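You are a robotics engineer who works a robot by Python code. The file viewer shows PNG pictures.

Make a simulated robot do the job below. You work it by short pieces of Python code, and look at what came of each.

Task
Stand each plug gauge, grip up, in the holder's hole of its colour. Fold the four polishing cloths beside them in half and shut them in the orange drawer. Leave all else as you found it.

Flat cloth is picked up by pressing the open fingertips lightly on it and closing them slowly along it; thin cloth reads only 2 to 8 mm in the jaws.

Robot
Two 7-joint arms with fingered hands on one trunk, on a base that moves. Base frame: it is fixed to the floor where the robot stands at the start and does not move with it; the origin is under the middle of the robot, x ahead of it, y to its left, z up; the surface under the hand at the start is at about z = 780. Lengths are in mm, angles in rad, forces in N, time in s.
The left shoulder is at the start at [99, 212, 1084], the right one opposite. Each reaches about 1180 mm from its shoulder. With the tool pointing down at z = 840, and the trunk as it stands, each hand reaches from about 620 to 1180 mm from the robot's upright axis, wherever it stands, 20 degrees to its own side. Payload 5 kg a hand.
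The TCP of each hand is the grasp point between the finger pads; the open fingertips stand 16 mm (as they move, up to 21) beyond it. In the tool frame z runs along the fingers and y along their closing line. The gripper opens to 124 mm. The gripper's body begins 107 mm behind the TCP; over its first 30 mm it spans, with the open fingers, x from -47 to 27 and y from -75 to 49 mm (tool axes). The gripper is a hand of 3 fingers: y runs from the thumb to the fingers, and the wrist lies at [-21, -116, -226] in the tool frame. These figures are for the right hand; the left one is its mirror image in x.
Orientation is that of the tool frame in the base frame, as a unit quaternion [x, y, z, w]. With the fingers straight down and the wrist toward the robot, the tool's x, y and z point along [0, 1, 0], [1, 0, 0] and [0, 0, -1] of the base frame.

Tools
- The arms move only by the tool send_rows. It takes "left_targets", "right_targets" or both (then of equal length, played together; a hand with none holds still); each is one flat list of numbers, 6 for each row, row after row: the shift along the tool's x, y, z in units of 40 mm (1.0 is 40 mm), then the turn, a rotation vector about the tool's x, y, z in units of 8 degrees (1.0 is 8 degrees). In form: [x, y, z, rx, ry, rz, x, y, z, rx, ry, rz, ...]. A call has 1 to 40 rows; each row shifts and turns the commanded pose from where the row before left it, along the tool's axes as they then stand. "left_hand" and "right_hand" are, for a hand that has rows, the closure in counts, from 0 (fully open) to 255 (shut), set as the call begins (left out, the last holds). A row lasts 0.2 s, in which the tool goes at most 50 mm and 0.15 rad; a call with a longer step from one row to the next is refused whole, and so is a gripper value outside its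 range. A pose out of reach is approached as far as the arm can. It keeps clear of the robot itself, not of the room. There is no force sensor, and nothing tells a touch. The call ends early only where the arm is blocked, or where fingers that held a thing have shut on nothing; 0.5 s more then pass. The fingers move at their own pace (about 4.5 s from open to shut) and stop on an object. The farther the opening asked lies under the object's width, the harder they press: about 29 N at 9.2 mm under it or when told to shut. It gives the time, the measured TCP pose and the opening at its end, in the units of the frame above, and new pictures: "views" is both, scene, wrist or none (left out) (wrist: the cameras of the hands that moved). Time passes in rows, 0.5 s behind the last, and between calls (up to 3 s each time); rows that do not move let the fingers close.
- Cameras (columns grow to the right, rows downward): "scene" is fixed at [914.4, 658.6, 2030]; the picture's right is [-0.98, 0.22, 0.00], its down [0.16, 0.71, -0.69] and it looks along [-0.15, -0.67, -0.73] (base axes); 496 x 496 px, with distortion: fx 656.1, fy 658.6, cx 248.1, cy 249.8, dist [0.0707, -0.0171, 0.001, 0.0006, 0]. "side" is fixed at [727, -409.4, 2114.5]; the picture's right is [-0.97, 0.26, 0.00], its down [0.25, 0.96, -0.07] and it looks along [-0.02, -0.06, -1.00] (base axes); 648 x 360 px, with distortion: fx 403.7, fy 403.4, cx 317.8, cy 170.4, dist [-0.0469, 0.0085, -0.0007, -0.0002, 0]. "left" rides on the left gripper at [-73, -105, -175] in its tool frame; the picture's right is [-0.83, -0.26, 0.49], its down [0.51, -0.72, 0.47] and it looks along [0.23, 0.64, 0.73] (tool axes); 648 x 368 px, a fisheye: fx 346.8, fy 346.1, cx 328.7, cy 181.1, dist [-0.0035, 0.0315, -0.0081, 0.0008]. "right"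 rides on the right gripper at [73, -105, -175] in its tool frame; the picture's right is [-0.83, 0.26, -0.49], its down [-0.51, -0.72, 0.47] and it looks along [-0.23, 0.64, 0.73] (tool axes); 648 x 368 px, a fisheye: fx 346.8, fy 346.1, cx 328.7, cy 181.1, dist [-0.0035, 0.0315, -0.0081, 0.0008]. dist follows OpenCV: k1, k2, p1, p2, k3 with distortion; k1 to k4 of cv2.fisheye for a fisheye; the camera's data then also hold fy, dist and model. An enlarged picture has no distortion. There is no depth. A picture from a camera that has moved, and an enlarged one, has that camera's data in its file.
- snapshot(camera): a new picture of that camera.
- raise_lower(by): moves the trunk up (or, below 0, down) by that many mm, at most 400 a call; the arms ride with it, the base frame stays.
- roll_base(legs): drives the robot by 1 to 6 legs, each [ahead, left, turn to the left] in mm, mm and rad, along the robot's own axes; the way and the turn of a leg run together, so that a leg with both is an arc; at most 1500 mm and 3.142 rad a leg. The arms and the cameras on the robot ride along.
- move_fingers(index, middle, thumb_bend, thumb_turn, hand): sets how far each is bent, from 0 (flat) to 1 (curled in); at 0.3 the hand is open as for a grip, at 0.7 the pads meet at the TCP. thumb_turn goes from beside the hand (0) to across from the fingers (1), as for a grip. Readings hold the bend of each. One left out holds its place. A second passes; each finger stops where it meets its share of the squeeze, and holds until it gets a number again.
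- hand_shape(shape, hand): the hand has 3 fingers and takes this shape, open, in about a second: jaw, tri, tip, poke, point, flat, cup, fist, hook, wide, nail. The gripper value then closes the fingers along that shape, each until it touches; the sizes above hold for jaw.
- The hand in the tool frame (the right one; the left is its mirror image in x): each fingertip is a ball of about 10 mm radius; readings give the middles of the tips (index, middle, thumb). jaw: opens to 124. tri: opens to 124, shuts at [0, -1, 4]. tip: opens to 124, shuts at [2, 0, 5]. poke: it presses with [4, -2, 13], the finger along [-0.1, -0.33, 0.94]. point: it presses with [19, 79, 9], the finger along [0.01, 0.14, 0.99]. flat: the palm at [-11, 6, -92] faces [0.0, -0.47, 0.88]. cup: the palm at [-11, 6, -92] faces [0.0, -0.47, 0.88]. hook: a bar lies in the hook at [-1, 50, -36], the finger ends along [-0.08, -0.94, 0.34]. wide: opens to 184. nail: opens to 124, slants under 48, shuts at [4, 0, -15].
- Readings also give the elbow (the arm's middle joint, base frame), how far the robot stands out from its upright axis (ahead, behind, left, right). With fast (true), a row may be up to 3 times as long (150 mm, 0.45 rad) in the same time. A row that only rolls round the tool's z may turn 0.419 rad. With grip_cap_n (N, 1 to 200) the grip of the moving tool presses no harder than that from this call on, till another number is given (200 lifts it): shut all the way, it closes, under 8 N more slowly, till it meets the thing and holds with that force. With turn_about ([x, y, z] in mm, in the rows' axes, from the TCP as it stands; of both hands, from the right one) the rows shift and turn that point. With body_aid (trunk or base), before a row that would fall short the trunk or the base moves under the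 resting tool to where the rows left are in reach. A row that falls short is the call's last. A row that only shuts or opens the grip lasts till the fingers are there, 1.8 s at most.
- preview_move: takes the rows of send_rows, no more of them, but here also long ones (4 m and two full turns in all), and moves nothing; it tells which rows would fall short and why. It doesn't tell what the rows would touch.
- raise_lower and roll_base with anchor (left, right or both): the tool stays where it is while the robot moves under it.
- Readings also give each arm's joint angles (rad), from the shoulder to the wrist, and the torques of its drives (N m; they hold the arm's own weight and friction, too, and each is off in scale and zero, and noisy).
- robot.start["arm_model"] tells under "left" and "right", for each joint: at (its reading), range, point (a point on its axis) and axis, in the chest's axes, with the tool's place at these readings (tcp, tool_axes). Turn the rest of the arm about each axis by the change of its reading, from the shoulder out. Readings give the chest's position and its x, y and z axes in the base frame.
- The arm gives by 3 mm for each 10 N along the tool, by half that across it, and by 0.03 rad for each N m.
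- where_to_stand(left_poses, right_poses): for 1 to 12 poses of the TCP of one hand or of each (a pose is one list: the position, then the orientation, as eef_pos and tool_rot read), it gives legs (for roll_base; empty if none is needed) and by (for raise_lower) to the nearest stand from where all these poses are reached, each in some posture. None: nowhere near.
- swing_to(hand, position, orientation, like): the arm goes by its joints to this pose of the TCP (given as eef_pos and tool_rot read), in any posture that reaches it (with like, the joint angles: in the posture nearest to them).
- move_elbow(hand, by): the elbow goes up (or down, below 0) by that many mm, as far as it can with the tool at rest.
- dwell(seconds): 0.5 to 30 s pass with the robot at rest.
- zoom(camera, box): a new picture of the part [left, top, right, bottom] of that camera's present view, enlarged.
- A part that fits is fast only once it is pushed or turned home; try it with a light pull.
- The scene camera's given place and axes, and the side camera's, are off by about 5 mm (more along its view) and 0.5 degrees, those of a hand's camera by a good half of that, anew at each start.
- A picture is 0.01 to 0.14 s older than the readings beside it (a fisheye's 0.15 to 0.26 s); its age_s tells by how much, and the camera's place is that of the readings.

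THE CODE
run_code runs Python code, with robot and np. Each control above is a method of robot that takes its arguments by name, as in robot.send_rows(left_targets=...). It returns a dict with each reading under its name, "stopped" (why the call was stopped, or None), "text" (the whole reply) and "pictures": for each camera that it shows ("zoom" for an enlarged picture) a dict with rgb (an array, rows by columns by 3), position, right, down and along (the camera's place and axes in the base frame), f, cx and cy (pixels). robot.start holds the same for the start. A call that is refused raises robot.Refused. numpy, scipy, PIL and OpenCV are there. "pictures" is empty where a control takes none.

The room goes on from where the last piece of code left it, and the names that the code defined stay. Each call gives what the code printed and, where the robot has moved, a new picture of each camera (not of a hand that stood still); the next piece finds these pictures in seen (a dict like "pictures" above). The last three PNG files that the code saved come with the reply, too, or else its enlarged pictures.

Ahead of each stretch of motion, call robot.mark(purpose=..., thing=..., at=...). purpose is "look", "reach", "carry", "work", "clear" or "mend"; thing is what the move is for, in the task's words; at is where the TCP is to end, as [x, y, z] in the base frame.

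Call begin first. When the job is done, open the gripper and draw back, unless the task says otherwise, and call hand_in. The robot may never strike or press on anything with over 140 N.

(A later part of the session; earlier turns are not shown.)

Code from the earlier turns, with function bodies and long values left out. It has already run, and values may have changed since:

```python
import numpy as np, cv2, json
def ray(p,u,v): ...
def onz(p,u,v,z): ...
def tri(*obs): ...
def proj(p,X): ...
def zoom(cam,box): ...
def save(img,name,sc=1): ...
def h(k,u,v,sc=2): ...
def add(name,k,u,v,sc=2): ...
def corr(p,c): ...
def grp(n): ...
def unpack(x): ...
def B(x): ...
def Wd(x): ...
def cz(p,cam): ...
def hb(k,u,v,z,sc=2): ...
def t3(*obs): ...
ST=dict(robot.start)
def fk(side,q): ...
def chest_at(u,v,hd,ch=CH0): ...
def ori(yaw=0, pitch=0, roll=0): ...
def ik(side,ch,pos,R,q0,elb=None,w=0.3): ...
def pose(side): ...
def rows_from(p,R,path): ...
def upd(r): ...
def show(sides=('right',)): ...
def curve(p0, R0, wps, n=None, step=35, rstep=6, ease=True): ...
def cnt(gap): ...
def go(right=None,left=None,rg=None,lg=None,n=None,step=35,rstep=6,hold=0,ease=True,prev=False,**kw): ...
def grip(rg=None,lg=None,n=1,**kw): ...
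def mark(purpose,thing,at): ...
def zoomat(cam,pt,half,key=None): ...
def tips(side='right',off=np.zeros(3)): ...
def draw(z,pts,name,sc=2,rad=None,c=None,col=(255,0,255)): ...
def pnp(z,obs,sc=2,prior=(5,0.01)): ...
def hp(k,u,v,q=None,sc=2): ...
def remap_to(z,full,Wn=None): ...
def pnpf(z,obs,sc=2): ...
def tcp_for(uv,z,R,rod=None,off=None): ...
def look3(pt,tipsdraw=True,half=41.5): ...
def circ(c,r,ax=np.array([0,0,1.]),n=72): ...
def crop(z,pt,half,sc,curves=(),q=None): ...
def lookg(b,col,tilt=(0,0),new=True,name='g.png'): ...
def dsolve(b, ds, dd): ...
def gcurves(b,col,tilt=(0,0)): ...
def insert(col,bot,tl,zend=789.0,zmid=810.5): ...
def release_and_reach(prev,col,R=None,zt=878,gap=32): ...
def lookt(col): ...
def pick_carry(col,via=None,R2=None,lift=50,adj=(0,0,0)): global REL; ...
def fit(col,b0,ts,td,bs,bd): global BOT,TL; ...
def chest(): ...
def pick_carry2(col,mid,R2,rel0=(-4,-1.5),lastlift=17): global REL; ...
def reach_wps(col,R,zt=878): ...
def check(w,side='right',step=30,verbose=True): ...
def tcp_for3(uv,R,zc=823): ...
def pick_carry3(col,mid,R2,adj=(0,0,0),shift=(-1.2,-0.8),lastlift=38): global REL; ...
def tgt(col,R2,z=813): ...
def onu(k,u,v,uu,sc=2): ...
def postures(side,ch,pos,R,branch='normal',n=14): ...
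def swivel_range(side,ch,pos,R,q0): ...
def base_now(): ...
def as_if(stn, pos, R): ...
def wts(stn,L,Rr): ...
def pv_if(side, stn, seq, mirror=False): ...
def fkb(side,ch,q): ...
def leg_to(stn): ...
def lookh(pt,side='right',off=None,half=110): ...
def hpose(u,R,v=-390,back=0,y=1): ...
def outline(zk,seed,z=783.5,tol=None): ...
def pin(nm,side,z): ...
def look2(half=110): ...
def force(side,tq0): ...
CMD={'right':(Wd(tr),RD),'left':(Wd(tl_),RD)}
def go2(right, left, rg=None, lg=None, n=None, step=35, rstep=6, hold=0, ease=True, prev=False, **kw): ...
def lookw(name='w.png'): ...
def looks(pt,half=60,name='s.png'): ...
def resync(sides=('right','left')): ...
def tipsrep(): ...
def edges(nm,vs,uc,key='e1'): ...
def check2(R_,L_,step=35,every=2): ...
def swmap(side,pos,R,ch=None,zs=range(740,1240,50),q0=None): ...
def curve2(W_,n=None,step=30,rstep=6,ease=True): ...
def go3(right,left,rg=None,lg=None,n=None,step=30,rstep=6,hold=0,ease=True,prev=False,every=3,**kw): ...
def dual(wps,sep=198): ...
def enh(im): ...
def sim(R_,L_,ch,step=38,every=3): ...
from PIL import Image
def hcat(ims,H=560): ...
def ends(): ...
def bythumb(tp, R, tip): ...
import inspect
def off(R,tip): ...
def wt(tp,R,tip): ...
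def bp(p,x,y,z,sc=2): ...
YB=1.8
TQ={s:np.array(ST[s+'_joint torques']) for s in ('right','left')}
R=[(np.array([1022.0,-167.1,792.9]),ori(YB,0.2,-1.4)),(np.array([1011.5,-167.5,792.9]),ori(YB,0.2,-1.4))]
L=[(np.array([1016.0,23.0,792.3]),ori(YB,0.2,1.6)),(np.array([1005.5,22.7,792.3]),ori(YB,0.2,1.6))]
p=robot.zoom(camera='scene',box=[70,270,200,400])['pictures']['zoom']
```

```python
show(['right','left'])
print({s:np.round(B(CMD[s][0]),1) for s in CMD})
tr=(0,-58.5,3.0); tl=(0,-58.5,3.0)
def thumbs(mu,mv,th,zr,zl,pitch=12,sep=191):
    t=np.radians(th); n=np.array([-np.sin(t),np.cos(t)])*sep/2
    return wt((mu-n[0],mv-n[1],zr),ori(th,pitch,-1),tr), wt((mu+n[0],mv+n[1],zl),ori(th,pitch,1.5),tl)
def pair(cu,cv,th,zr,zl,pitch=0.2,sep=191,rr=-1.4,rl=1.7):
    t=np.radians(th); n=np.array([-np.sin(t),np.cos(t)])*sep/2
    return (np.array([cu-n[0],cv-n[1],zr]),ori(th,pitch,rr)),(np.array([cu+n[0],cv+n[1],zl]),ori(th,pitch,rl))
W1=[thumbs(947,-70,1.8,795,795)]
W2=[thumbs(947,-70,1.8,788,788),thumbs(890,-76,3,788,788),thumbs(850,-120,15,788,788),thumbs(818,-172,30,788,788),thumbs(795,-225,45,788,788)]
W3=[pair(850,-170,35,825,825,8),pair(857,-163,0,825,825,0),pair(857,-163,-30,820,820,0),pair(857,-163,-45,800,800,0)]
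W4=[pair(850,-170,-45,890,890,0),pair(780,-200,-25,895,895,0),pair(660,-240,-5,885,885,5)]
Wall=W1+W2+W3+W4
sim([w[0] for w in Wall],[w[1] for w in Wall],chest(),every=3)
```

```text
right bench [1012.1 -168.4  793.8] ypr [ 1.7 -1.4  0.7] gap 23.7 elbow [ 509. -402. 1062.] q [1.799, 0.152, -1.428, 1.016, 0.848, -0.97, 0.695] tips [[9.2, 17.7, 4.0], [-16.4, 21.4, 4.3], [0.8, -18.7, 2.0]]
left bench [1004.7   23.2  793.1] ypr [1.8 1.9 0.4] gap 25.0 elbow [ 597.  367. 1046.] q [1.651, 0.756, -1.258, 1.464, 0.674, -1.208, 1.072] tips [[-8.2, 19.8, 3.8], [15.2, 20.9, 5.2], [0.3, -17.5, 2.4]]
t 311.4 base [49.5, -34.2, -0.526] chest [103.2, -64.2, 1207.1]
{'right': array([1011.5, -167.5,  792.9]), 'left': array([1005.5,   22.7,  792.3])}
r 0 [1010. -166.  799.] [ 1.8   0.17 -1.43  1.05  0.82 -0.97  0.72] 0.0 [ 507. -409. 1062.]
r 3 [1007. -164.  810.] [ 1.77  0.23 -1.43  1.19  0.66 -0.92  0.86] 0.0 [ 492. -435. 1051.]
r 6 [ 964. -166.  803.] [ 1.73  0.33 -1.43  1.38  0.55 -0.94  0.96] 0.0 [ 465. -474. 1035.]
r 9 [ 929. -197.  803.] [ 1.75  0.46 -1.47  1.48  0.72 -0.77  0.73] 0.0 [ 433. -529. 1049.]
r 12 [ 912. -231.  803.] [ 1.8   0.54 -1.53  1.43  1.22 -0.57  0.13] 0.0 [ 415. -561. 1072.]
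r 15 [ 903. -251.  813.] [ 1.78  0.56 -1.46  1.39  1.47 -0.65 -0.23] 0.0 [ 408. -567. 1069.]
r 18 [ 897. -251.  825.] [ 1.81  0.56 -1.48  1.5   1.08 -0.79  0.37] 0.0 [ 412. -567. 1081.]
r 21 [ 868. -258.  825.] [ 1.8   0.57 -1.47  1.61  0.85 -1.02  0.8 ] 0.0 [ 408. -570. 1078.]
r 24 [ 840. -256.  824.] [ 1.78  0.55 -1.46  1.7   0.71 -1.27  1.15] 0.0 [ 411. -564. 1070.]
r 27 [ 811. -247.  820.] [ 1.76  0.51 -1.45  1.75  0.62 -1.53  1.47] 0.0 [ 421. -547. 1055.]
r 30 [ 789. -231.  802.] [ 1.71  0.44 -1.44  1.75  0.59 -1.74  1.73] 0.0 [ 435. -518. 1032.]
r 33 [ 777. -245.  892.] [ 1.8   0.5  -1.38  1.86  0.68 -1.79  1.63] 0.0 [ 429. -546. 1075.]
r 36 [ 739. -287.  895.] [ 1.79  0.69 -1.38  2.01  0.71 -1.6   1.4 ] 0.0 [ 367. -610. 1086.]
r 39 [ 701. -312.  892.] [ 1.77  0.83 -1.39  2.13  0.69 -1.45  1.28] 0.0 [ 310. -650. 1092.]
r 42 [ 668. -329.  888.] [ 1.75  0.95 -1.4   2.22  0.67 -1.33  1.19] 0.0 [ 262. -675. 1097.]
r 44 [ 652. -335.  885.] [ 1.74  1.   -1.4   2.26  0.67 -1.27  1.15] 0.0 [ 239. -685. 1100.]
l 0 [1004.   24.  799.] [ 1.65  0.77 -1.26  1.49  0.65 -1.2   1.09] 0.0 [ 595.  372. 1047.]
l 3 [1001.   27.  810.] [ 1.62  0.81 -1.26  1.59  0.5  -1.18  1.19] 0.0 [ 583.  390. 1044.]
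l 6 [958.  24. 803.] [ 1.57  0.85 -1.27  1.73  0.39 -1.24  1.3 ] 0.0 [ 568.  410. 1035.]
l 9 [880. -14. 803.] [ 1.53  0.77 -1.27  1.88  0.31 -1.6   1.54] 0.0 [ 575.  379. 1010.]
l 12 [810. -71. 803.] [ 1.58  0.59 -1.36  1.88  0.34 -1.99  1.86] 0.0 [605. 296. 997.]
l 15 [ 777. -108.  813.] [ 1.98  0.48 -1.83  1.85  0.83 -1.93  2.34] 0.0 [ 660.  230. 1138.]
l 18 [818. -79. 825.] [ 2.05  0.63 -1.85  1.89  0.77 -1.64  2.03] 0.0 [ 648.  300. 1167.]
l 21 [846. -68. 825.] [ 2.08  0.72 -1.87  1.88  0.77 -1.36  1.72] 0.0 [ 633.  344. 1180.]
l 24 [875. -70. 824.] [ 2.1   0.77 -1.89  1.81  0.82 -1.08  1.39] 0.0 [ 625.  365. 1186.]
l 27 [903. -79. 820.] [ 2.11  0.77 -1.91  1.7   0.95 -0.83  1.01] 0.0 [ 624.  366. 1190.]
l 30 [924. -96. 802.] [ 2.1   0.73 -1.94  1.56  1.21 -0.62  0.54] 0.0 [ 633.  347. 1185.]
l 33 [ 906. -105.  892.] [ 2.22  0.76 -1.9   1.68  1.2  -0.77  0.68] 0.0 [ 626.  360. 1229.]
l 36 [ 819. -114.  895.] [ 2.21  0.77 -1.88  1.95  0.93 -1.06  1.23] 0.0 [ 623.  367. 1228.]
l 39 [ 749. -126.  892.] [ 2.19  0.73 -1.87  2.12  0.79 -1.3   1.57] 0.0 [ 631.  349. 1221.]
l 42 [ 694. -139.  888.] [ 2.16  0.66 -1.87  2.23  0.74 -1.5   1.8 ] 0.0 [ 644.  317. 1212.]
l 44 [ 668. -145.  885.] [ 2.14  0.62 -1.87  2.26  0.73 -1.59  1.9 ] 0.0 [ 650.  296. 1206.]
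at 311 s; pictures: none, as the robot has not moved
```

```python
def thumbs(mu,mv,th,zr,zl,pitch=12,sep=191,kr=0.7,kl=0.5):
    t=np.radians(th); n=np.array([-np.sin(t),np.cos(t)])*sep/2
    return wt((mu-n[0],mv-n[1],zr),ori(th*kr,pitch,-1),tr), wt((mu+n[0],mv+n[1],zl),ori(th*kl,pitch,1.5),tl)
W1=[thumbs(947,-70,1.8,795,795,14)]
W2=[thumbs(947,-70,1.8,788,788,14),thumbs(893,-76,3,788,788,14),thumbs(858,-118,15,788,788,14),thumbs(830,-168,30,788,788,14),thumbs(810,-220,45,788,788,14)]
W3=[pair(868,-160,15,825,825,8),pair(872,-158,-10,825,825,0),pair(872,-158,-35,820,820,0),pair(872,-158,-45,800,800,0)]
W4=[pair(865,-165,-45,890,890,0),pair(780,-200,-25,895,895,0),pair(660,-240,0,885,885,5)]
W5=[pair(620,-250,0,830,830,14,rl=-5),pair(618,-250,0,765,765,16,rl=-5),pair(576,-250,0,752,752,14,rl=-5),pair(511,-250,0,701,701,10,rl=-5)]
Wall=W1+W2+W3+W4+W5
sim([w[0] for w in Wall],[w[1] for w in Wall],chest(),every=3)
# hand/camera clearances in the drag
for (pr,Rr),(pl,Rl) in W2+W3:
    cr=pr+off(Rr,(73,-105,-175)); cl=pl+off(Rl,(-73,-105,-175)); wr=pr+off(Rr,(-21,-116,-226)); wl=pl+off(Rl,(21,-116,-226)); br_=pr+off(Rr,(-10,-15,-130)); bl_=pl+off(Rl,(10,-15,-130))
    print(np.round([np.linalg.norm(cr-cl),np.linalg.norm(cr-wl),np.linalg.norm(cl-wr),np.linalg.norm(cr-bl_),np.linalg.norm(cl-br_),np.linalg.norm(wr-wl)]))
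```

```text
r 0 [1010. -167.  799.] [ 1.8   0.17 -1.43  1.05  0.82 -0.97  0.72] 0.0 [ 507. -409. 1062.]
r 3 [1007. -164.  811.] [ 1.78  0.23 -1.43  1.18  0.67 -0.93  0.86] 0.0 [ 493. -434. 1053.]
r 6 [ 987. -165.  805.] [ 1.73  0.29 -1.43  1.32  0.51 -0.91  0.98] 0.0 [ 473. -460. 1034.]
r 9 [ 940. -193.  805.] [ 1.73  0.43 -1.45  1.48  0.58 -0.84  0.89] 0.0 [ 438. -517. 1038.]
r 12 [ 929. -238.  805.] [ 1.8   0.54 -1.54  1.45  0.95 -0.58  0.47] 0.0 [ 417. -559. 1071.]
r 15 [ 912. -255.  815.] [ 1.82  0.57 -1.53  1.48  1.02 -0.64  0.42] 0.0 [ 407. -572. 1081.]
r 18 [ 880. -252.  825.] [ 1.81  0.57 -1.5   1.61  0.78 -0.96  0.84] 0.0 [ 409. -570. 1079.]
r 21 [ 856. -252.  825.] [ 1.81  0.53 -1.48  1.65  0.73 -1.23  1.13] 0.0 [ 421. -556. 1077.]
r 24 [ 828. -243.  823.] [ 1.79  0.49 -1.48  1.71  0.65 -1.49  1.44] 0.0 [ 431. -540. 1065.]
r 27 [ 805. -226.  800.] [ 1.74  0.41 -1.47  1.7   0.61 -1.72  1.73] 0.0 [ 445. -509. 1040.]
r 30 [ 793. -237.  892.] [ 1.82  0.46 -1.4   1.8   0.7  -1.78  1.66] 0.0 [ 442. -534. 1083.]
r 33 [ 737. -289.  895.] [ 1.82  0.7  -1.41  2.02  0.72 -1.57  1.41] 0.0 [ 365. -614. 1095.]
r 36 [ 684. -325.  890.] [ 1.79  0.92 -1.42  2.18  0.71 -1.3   1.17] 0.0 [ 275. -671. 1105.]
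r 39 [ 623. -345.  842.] [ 1.63  1.11 -1.46  2.33  0.4  -1.07  1.19] 0.0 [ 180. -700. 1089.]
r 42 [ 616. -346.  762.] [ 1.47  1.09 -1.51  2.26  0.12 -0.97  1.31] 0.0 [ 166. -692. 1051.]
r 45 [ 553. -345.  739.] [ 1.4   1.16 -1.54  2.34  0.06 -0.99  1.34] 0.0 [ 130. -699. 1056.]
r 48 [ 518. -345.  709.] [ 1.35  1.19 -1.57  2.35  0.01 -0.99  1.37] 0.0 [ 114. -700. 1052.]
r 49 [ 511. -345.  701.] [ 1.33  1.19 -1.58  2.35 -0.01 -0.98  1.38] 0.0 [ 111. -699. 1050.]
l 0 [1004.   23.  799.] [ 1.65  0.77 -1.26  1.49  0.65 -1.2   1.09] 0.0 [ 595.  372. 1047.]
l 3 [1001.   25.  811.] [ 1.62  0.81 -1.26  1.58  0.51 -1.17  1.18] 0.0 [ 584.  390. 1045.]
l 6 [982.  25. 805.] [ 1.58  0.84 -1.27  1.68  0.37 -1.17  1.28] 0.0 [ 571.  405. 1035.]
l 9 [900.  -9. 805.] [ 1.53  0.82 -1.28  1.87  0.29 -1.42  1.44] 0.0 [ 567.  400. 1019.]
l 12 [825. -86. 805.] [ 1.51  0.63 -1.3   1.93  0.22 -1.79  1.62] 0.0 [589. 318. 981.]
l 15 [ 813. -102.  815.] [ 1.52  0.59 -1.27  1.92  0.27 -1.86  1.63] 0.0 [594. 299. 978.]
l 18 [860. -66. 825.] [ 1.55  0.71 -1.21  1.87  0.44 -1.6   1.39] 0.0 [ 588.  352. 1008.]
l 21 [888. -64. 825.] [ 1.58  0.76 -1.19  1.78  0.64 -1.35  1.07] 0.0 [ 587.  370. 1027.]
l 24 [916. -73. 823.] [ 1.61  0.76 -1.2   1.67  0.81 -1.13  0.7 ] 0.0 [ 591.  372. 1037.]
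l 27 [940. -90. 800.] [ 1.63  0.72 -1.22  1.51  1.04 -0.96  0.26] 0.0 [ 599.  354. 1035.]
l 30 [ 925. -100.  892.] [ 1.72  0.74 -1.19  1.62  1.04 -1.1   0.38] 0.0 [ 609.  358. 1070.]
l 33 [ 815. -114.  895.] [ 1.66  0.76 -1.19  1.96  0.76 -1.39  0.95] 0.0 [ 598.  369. 1053.]
l 36 [ 699. -136.  890.] [ 1.6   0.66 -1.24  2.21  0.53 -1.79  1.41] 0.0 [ 603.  326. 1017.]
l 39 [ 623. -154.  842.] [ 1.49  0.59 -1.41  2.34  0.19 -1.93  1.7 ] 0.0 [585. 299. 963.]
l 42 [ 616. -154.  762.] [ 1.4   0.6  -1.54  2.27 -0.03 -1.83  1.78] 0.0 [561. 310. 931.]
l 45 [ 553. -154.  739.] [ 1.34  0.56 -1.59  2.32 -0.06 -1.91  1.82] 0.0 [544. 298. 903.]
l 48 [ 518. -155.  709.] [ 1.28  0.54 -1.63  2.31 -0.09 -1.91  1.85] 0.0 [528. 295. 884.]
l 49 [ 511. -155.  701.] [ 1.27  0.54 -1.64  2.3  -0.1  -1.91  1.86] 0.0 [524. 294. 880.]
[ 39. 142. 142. 156. 159. 225.]
[ 39. 143. 142. 156. 160. 225.]
[ 46. 149. 144. 148. 173. 230.]
[ 59. 157. 148. 138. 188. 235.]
[ 73. 164. 152. 129. 203. 239.]
[ 36. 140. 140. 156. 156. 222.]
[ 36. 139. 140. 156. 156. 221.]
[ 36. 139. 140. 156. 156. 221.]
[ 36. 139. 140. 156. 156. 221.]
at 311 s; pictures: none, as the robot has not moved
```

```python
mark('mend','blue polishing cloth',(1005,-165,806))
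W0=[((np.array([1012,-167.5,800.]),ori(1.8,1,-1.4)),(np.array([1005.5,22.7,800.]),ori(1.8,1,1.6))),thumbs(948,-70,1.8,797,797,12),thumbs(948,-70,1.8,793,793,14)]
r=go3([w[0] for w in W0],[w[1] for w in W0],rg=cnt(95),lg=cnt(95),n=13)
tipsrep()
tr=tuple(ST['right_fingertips'][2]); tl=tuple(ST['left_fingertips'][2]); print(tr,tl)
show(['right','left'])
edges('blue',[-180,-120,-90,-60,0,40],1010)
```

```text
right meas-cmd [ 0.7 -0.5 -0.8]
left meas-cmd [-0.9 -0.1 -0.4]
   right z 809.3 gap 94.4 [(57.4, 4.6), (56.8, 4.7), (-58.8, 3.9)]
   left z 809.7 gap 93.9 [(56.7, 5.4), (57.2, 4.7), (-59.4, 4.2)]
(-0.3, -58.8, 3.9) (0.4, -59.4, 4.2)
right bench [1007.7 -164.4  809.3] ypr [ 1.1 -0.8 14.1] gap 94.4 elbow [ 484. -445. 1042.] q [1.751, 0.255, -1.436, 1.239, 0.532, -0.88, 0.965] tips [[8.8, 57.4, 4.6], [-16.1, 56.8, 4.7], [-0.3, -58.8, 3.9]]
left bench [1000.1   25.8  809.7] ypr [ 0.7  1.8 13.9] gap 93.9 elbow [ 578.  398. 1040.] q [1.597, 0.826, -1.274, 1.627, 0.389, -1.147, 1.248] tips [[-7.8, 56.7, 5.4], [15.5, 57.2, 4.7], [0.4, -59.4, 4.2]]
t 314.5 base [49.5, -34.2, -0.526] chest [103.6, -64.5, 1208.4]
v, near, far, mid
[[-180.  1098.5 1115.5 1107. ]
 [-120.   895.  1115.  1005. ]
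 [ -90.   891.  1117.5 1004.2]
 [ -60.   889.5 1117.5 1003.5]
 [   0.   887.  1108.   997.5]
 [  40.  1084.5 1104.  1094.2]]
at 315 s; pictures: scene, right, left, side, e.png
```

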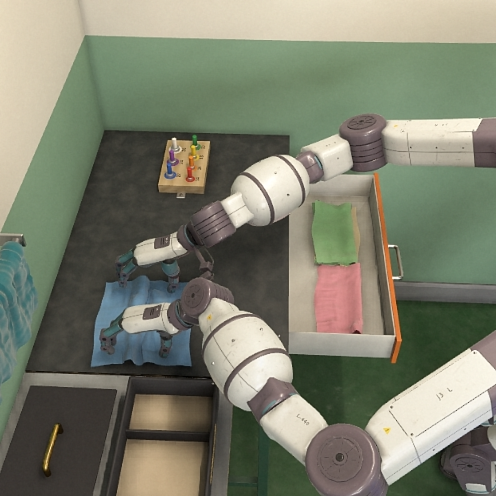

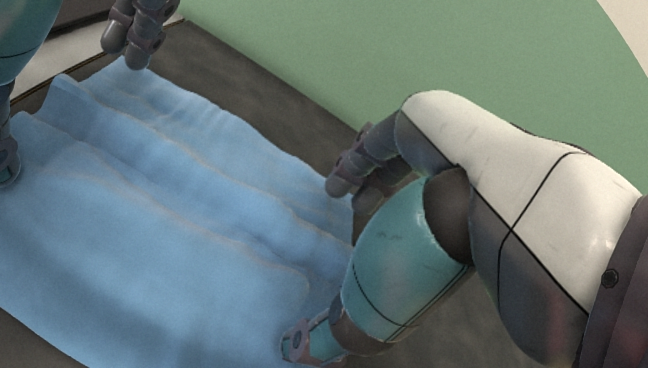

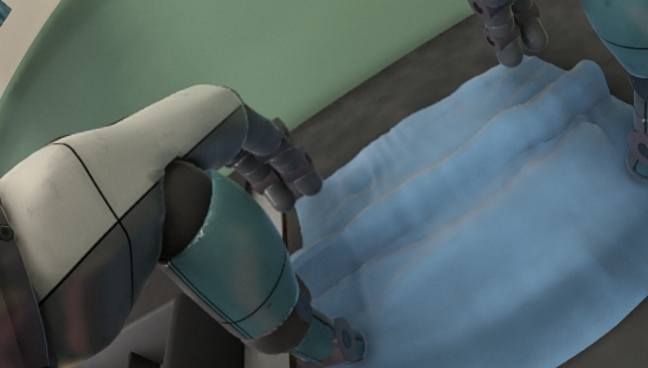

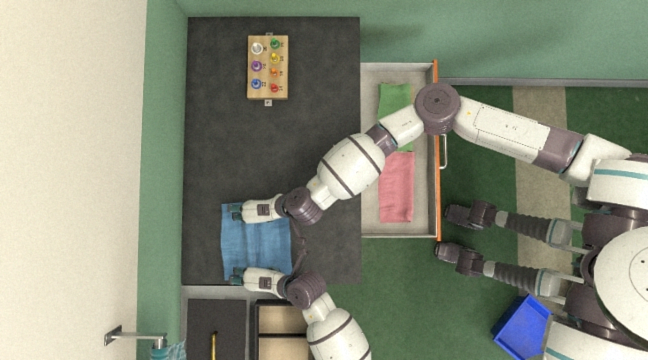

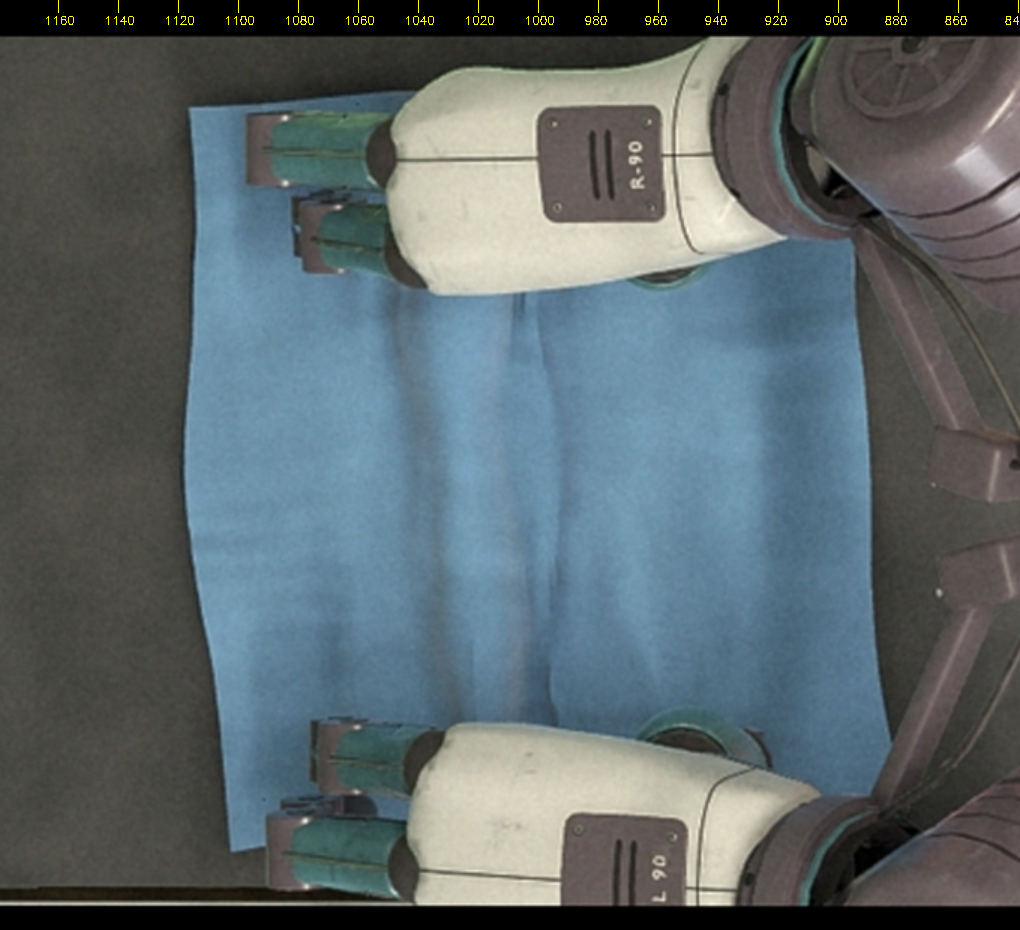

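```python
Wa=[thumbs(940,-70,1.8,791,791,14),thumbs(934,-70,1.8,787.3,787.3,14)]
z=787.2
Wb=[thumbs(895,-76,3,z,z,14),thumbs(858,-118,15,z,z,14),thumbs(830,-168,30,z,z,14),thumbs(810,-220,45,z,z,14)]
mark('mend','blue polishing cloth',Wb[-1][0][0])
r=go3([w[0] for w in Wa],[w[1] for w in Wa],n=3)
r=go3([w[0] for w in Wb],[w[1] for w in Wb],n=22)
show(['right','left']); tipsrep()
looks((880,-150,790),260)
```

```text
right meas-cmd [ 0.9 -1.   2.8]
left meas-cmd [0.1 0.5 1.8]
right meas-cmd [0.4 2.2 3.3]
left meas-cmd [-0.6  2.4  2.3]
right bench [ 925.5 -255.5  808.5] ypr [30.6 -0.7 14.1] gap 93.2 elbow [ 417. -569. 1101.] q [1.873, 0.56, -1.646, 1.4, 1.29, -0.461, 0.141] tips [[8.8, 57.4, 4.6], [-16.1, 56.8, 4.7], [1.0, -58.1, 3.0]]
left bench [ 794.5 -129.3  807.9] ypr [22.5  1.9 14. ] gap 93.5 elbow [600. 261. 969.] q [1.522, 0.506, -1.318, 1.892, 0.208, -1.955, 1.709] tips [[-7.8, 56.7, 5.4], [15.5, 57.2, 4.7], [0.6, -59.0, 4.0]]
t 320.5 base [49.5, -34.2, -0.526] chest [102.9, -63.4, 1207.9]
   right z 808.5 gap 93.2 [(57.4, 4.6), (56.8, 4.7), (-58.1, 3.0)]
   left z 807.9 gap 93.5 [(56.7, 5.4), (57.2, 4.7), (-59.0, 4.0)]
Traceback (most recent call last):
  File "code163", line 8, in <module>
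    looks((880,-150,790),260)
    ~~~~~^^^^^^^^^^^^^^^^^^^^
  File "code71", line 24, in looks
    a=zoomat('scene',pt,half);b=zoomat('side',pt,half*1.3);b2=cv2.resize(b['rgb'].astype(np.uint8),None,fx=496/359,fy=496/359,interpolation=cv2.INTER_CUBIC)[:496]
  File "code12", line 8, in zoomat
    z=zoom(cam,[u-half,v-hy,u+half,v+hy]);z['cam']=cam
  File "code2", line 38, in zoom
    return robot.zoom(camera=cam,box=[float(b) for b in box])['pictures']['zoom']
           ~~~~~~~~~~^^^^^^^^^^^^^^^^^^^^^^^^^^^^^^^^^^^^^^^^
Refused: -24.0 is not a number from 0 to 496
at 320 s; pictures: scene, right, left, side
```

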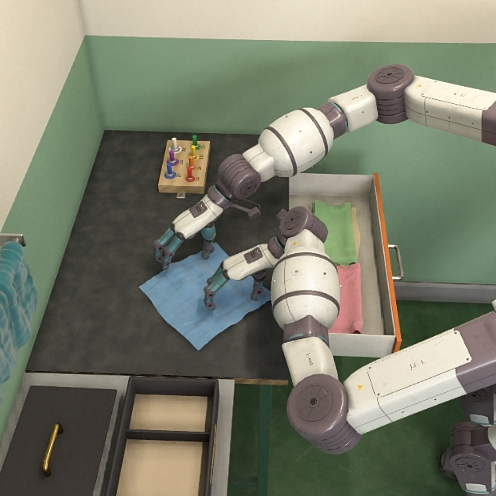

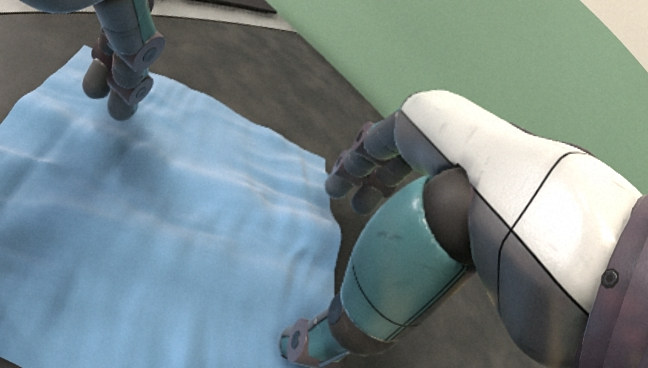

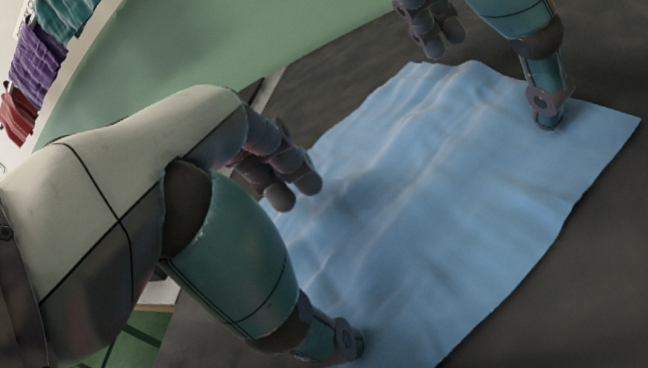

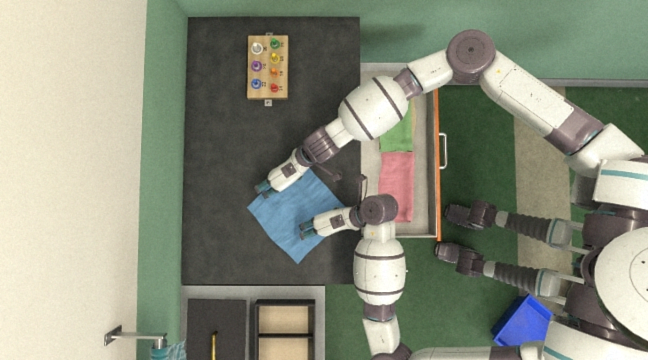

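```python
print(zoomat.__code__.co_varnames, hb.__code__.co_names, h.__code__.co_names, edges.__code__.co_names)
a=zoomat('side',Wd(np.array([870,-160,781.])),110,key='bs') if False else None
import dis
dis.dis(looks)
```

```text
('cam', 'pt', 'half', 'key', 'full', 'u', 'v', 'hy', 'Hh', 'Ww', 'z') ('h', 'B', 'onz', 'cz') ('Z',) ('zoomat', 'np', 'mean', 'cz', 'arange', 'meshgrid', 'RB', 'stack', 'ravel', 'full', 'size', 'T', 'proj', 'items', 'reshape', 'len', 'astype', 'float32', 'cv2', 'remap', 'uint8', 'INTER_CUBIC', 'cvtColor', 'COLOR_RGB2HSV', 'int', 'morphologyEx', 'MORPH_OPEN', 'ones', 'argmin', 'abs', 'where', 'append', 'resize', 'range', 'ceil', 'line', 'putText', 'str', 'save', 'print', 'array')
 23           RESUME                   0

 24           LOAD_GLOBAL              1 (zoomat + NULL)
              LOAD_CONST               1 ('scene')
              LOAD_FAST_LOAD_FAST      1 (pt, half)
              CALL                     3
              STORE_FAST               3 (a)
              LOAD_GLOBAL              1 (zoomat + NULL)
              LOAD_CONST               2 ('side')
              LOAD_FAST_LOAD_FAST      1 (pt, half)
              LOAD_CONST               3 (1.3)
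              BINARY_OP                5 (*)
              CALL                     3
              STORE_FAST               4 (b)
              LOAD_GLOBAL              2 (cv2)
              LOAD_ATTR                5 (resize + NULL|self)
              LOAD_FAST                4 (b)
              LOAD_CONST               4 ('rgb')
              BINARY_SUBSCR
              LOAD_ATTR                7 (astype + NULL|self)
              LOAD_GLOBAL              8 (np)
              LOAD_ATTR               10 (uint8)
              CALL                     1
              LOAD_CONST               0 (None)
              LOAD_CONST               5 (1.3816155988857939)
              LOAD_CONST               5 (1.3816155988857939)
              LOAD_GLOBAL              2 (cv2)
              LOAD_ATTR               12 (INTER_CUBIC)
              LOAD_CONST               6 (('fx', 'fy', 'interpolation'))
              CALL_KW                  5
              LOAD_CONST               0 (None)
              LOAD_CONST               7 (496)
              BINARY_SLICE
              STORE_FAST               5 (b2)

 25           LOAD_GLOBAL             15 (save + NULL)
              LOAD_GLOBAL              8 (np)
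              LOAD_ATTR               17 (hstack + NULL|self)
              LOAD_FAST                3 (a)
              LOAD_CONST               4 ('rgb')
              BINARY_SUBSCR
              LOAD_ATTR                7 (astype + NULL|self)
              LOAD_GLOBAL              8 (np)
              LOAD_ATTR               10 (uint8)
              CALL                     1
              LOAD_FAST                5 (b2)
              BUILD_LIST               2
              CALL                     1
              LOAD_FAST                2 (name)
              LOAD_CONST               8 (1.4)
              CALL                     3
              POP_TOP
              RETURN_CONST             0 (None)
at 320 s; pictures: none, as the robot has not moved
```

```python
a=zoomat('side',(860,-160,781),110,'bs'); b=zoomat('scene',(860,-160,781),90,'bc')
save(a['rgb'],'z.png',2); save(b['rgb'],'z2.png',2)
print(a['rgb'].shape,b['rgb'].shape)
```

```text
(359, 648, 3) (496, 496, 3)
at 320 s; pictures: z.png, z2.png
```

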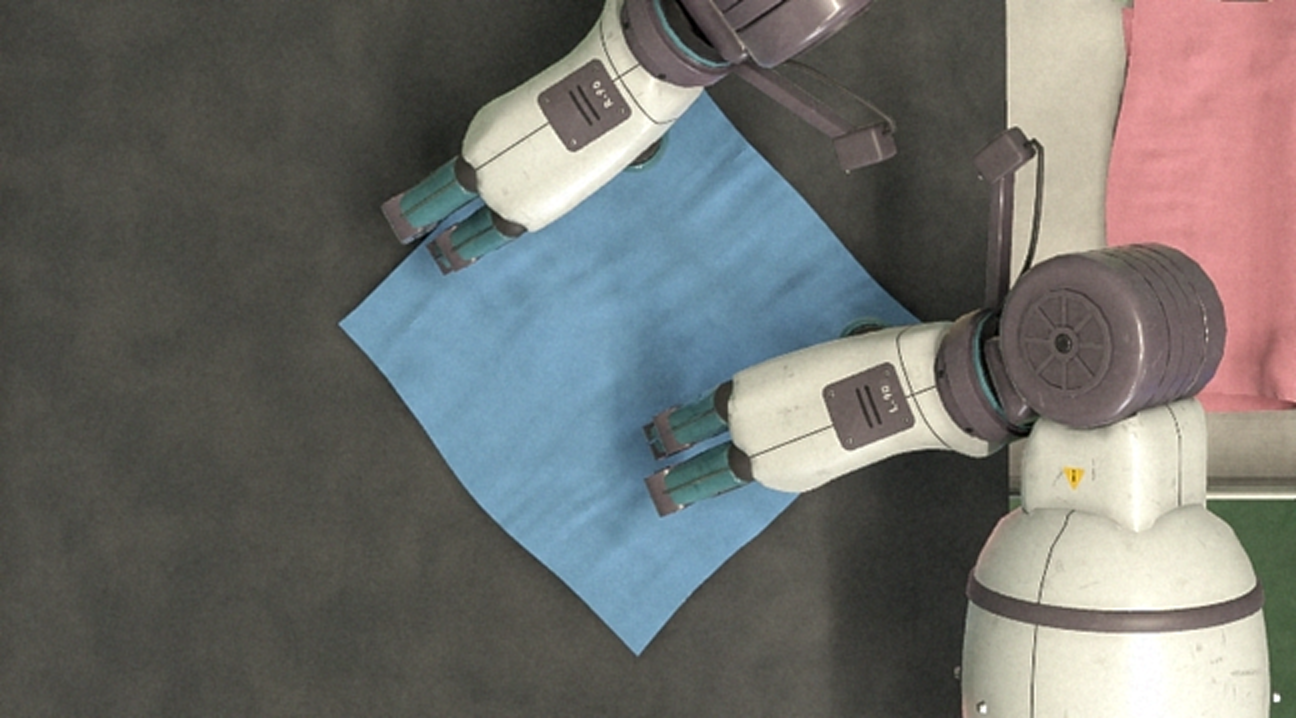

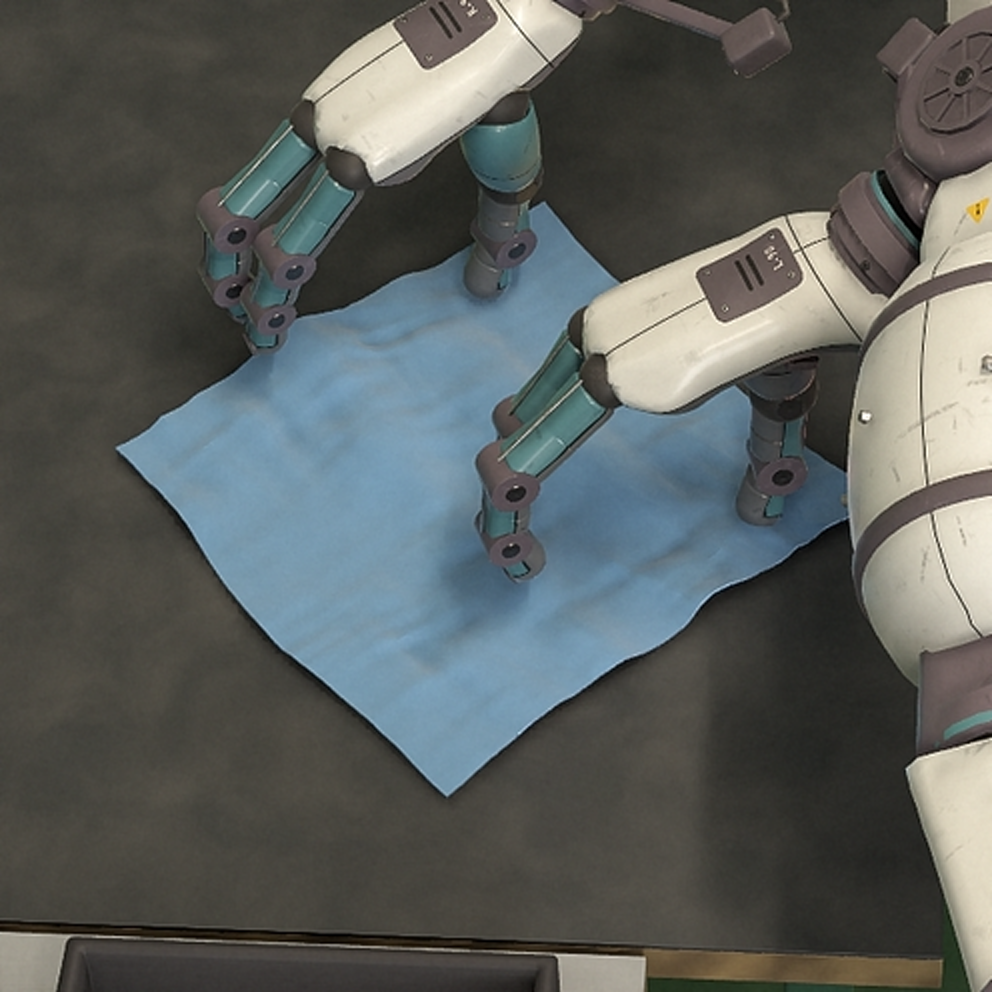

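```python
for nm,k,(x,y) in [('far','bs',(339,323)),('left','bs',(637,656)),('nearEdge1','bs',(705,91)),('nearEdge2','bs',(922,322)),('leftEdge','bs',(800,493)),('rightEdge','bs',(415,250)),('farEdgeMid','bs',(478,503)),
                   ('far','bc',(116,448)),('left','bc',(447,797)),('right','bc',(546,202)),('nearish1','bc',(848,476)),('nearish2','bc',(848,519))]:
    print(nm,k,np.round(hb(k,x,y,782),1))
```

```text
far bs [1034.2 -179.1  782. ]
left bs [866.4   5.3 782. ]
nearEdge1 bs [ 829.1 -309.7  782. ]
nearEdge2 bs [ 707.1 -179.7  782. ]
leftEdge bs [775.7 -84.5 782. ]
rightEdge bs [ 992. -220.  782.]
farEdgeMid bs [955.4 -79.  782. ]
far bc [1034.7 -180.7  782. ]
left bc [866.2   3.3 782. ]
right bc [ 851.7 -344.9  782. ]
nearish1 bc [ 702.3 -178.5  782. ]
nearish2 bc [ 701.8 -153.5  782. ]
at 320 s; pictures: none, as the robot has not moved
```

```python
TH=-47.5; ty=np.array([np.cos(np.radians(TH)),np.sin(np.radians(TH))])
pr=np.array([795.1,-232.9])+3*ty; pl=np.array([937.1,-99.9])+3*ty
C0=(pr+pl)/2; SEP=np.linalg.norm(pr-pl); print(C0,SEP,np.degrees(np.arctan2(*(pl-pr)[::-1]))-90)
W3=[((np.array([924,-256,820.]),ori(28,13,-1)),(np.array([797,-124,820.]),ori(21,13,1.7))),
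    pair(864,-172,18,824,824,7,sep=202),pair(868,-168,-10,822,822,2,sep=200),pair(C0[0],C0[1],-36,814,814,0,sep=198),pair(C0[0],C0[1],TH,799,799,0.2,sep=SEP)]
go3([w[0] for w in W3],[w[1] for w in W3],n=20,prev=True)
```

```text
[ 868.1 -168.6] 194.5584745005984 -46.87446556260451
20 every row is in reach
r 0 [ 925. -257.  814.] [ 1.88  0.56 -1.65  1.41  1.26 -0.48  0.18] 0.0 [ 416. -570. 1105.]
r 3 [ 908. -264.  823.] [ 1.89  0.58 -1.63  1.49  1.04 -0.64  0.49] 0.0 [ 411. -576. 1111.]
r 6 [ 878. -268.  824.] [ 1.88  0.59 -1.6   1.61  0.83 -0.88  0.85] 0.0 [ 406. -580. 1107.]
r 9 [ 856. -267.  822.] [ 1.87  0.57 -1.58  1.67  0.73 -1.12  1.14] 0.0 [ 412. -572. 1101.]
r 12 [ 832. -261.  820.] [ 1.85  0.54 -1.57  1.72  0.68 -1.35  1.4 ] 0.0 [ 421. -560. 1093.]
r 15 [ 809. -248.  814.] [ 1.82  0.48 -1.56  1.73  0.67 -1.56  1.64] 0.0 [ 435. -540. 1080.]
r 18 [ 798. -237.  802.] [ 1.8   0.44 -1.55  1.72  0.66 -1.69  1.79] 0.0 [ 445. -520. 1066.]
r 19 [ 796. -234.  799.] [ 1.79  0.43 -1.55  1.71  0.66 -1.71  1.82] 0.0 [ 447. -517. 1063.]
l 0 [ 796. -129.  814.] [ 1.53  0.51 -1.31  1.9   0.22 -1.95  1.7 ] 0.0 [600. 265. 972.]
l 3 [818. -90. 823.] [ 1.53  0.61 -1.25  1.92  0.32 -1.85  1.62] 0.0 [595. 310. 987.]
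l 6 [854. -72. 824.] [ 1.55  0.7  -1.22  1.87  0.44 -1.62  1.42] 0.0 [ 590.  346. 1007.]
l 9 [880. -70. 822.] [ 1.58  0.75 -1.21  1.82  0.56 -1.38  1.16] 0.0 [ 586.  368. 1023.]
l 12 [905. -75. 820.] [ 1.6   0.76 -1.22  1.72  0.72 -1.17  0.85] 0.0 [ 589.  373. 1034.]
l 15 [927. -89. 814.] [ 1.64  0.74 -1.23  1.59  0.91 -1.02  0.5 ] 0.0 [ 598.  361. 1041.]
l 18 [ 938. -101.  802.] [ 1.64  0.71 -1.24  1.51  1.05 -0.94  0.26] 0.0 [ 603.  348. 1040.]
l 19 [ 940. -103.  799.] [ 1.64  0.7  -1.24  1.49  1.07 -0.93  0.21] 0.0 [ 604.  345. 1039.]
at 320 s; pictures: scene, side
```

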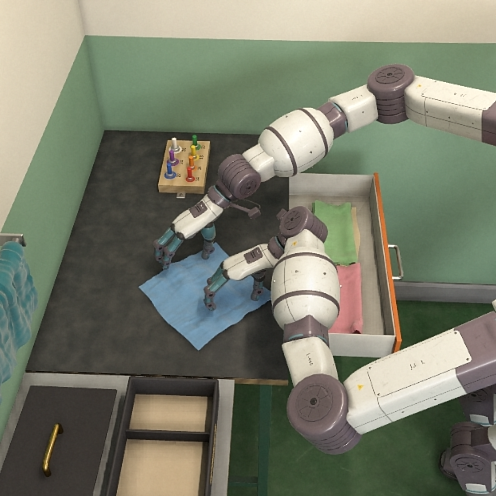

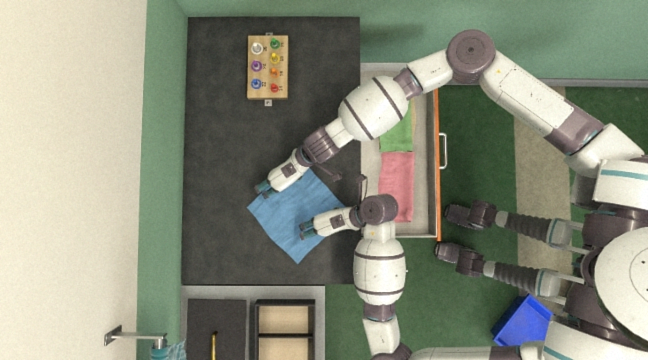

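```python
mark('reach','blue polishing cloth',(pr[0],pr[1],799))
r=go3([w[0] for w in W3],[w[1] for w in W3],rg=cnt(100),lg=cnt(100),n=18,hold=1)
show(['right','left']); tipsrep()
TQ={s:np.array(ST[s+'_joint torques']) for s in ('right','left')}
a=zoomat('side',(860,-160,781),110,'bs'); b=zoomat('scene',(860,-160,781),90,'bc')
save(a['rgb'],'z.png',2); save(b['rgb'],'z2.png',2); lookw()
```

```text
right meas-cmd [ 1.   0.4 -1.7]
left meas-cmd [-0.1  0.2 -0.2]
right bench [ 797.4 -233.9  797.3] ypr [-47.7  -0.9   0.3] gap 98.4 elbow [ 448. -518. 1064.] q [1.796, 0.428, -1.557, 1.714, 0.661, -1.698, 1.836] tips [[9.3, 59.3, 5.2], [-16.6, 59.6, 5.7], [-0.1, -60.7, 2.8]]
left bench [ 939.8 -102.7  798.8] ypr [-47.5   1.9  -0. ] gap 99.1 elbow [ 605.  345. 1042.] q [1.655, 0.707, -1.255, 1.492, 1.075, -0.932, 0.216] tips [[-8.6, 59.1, 5.5], [16.1, 59.8, 5.7], [0.2, -61.5, 3.8]]
t 324.7 base [49.5, -34.2, -0.526] chest [103.7, -64.5, 1207.2]
   right z 797.3 gap 98.4 [(59.3, 5.2), (59.6, 5.7), (-60.7, 2.8)]
   left z 798.8 gap 99.1 [(59.1, 5.5), (59.8, 5.7), (-61.5, 3.8)]
at 325 s; pictures: scene, right, left, side, z.png, z2.png, w.png
```

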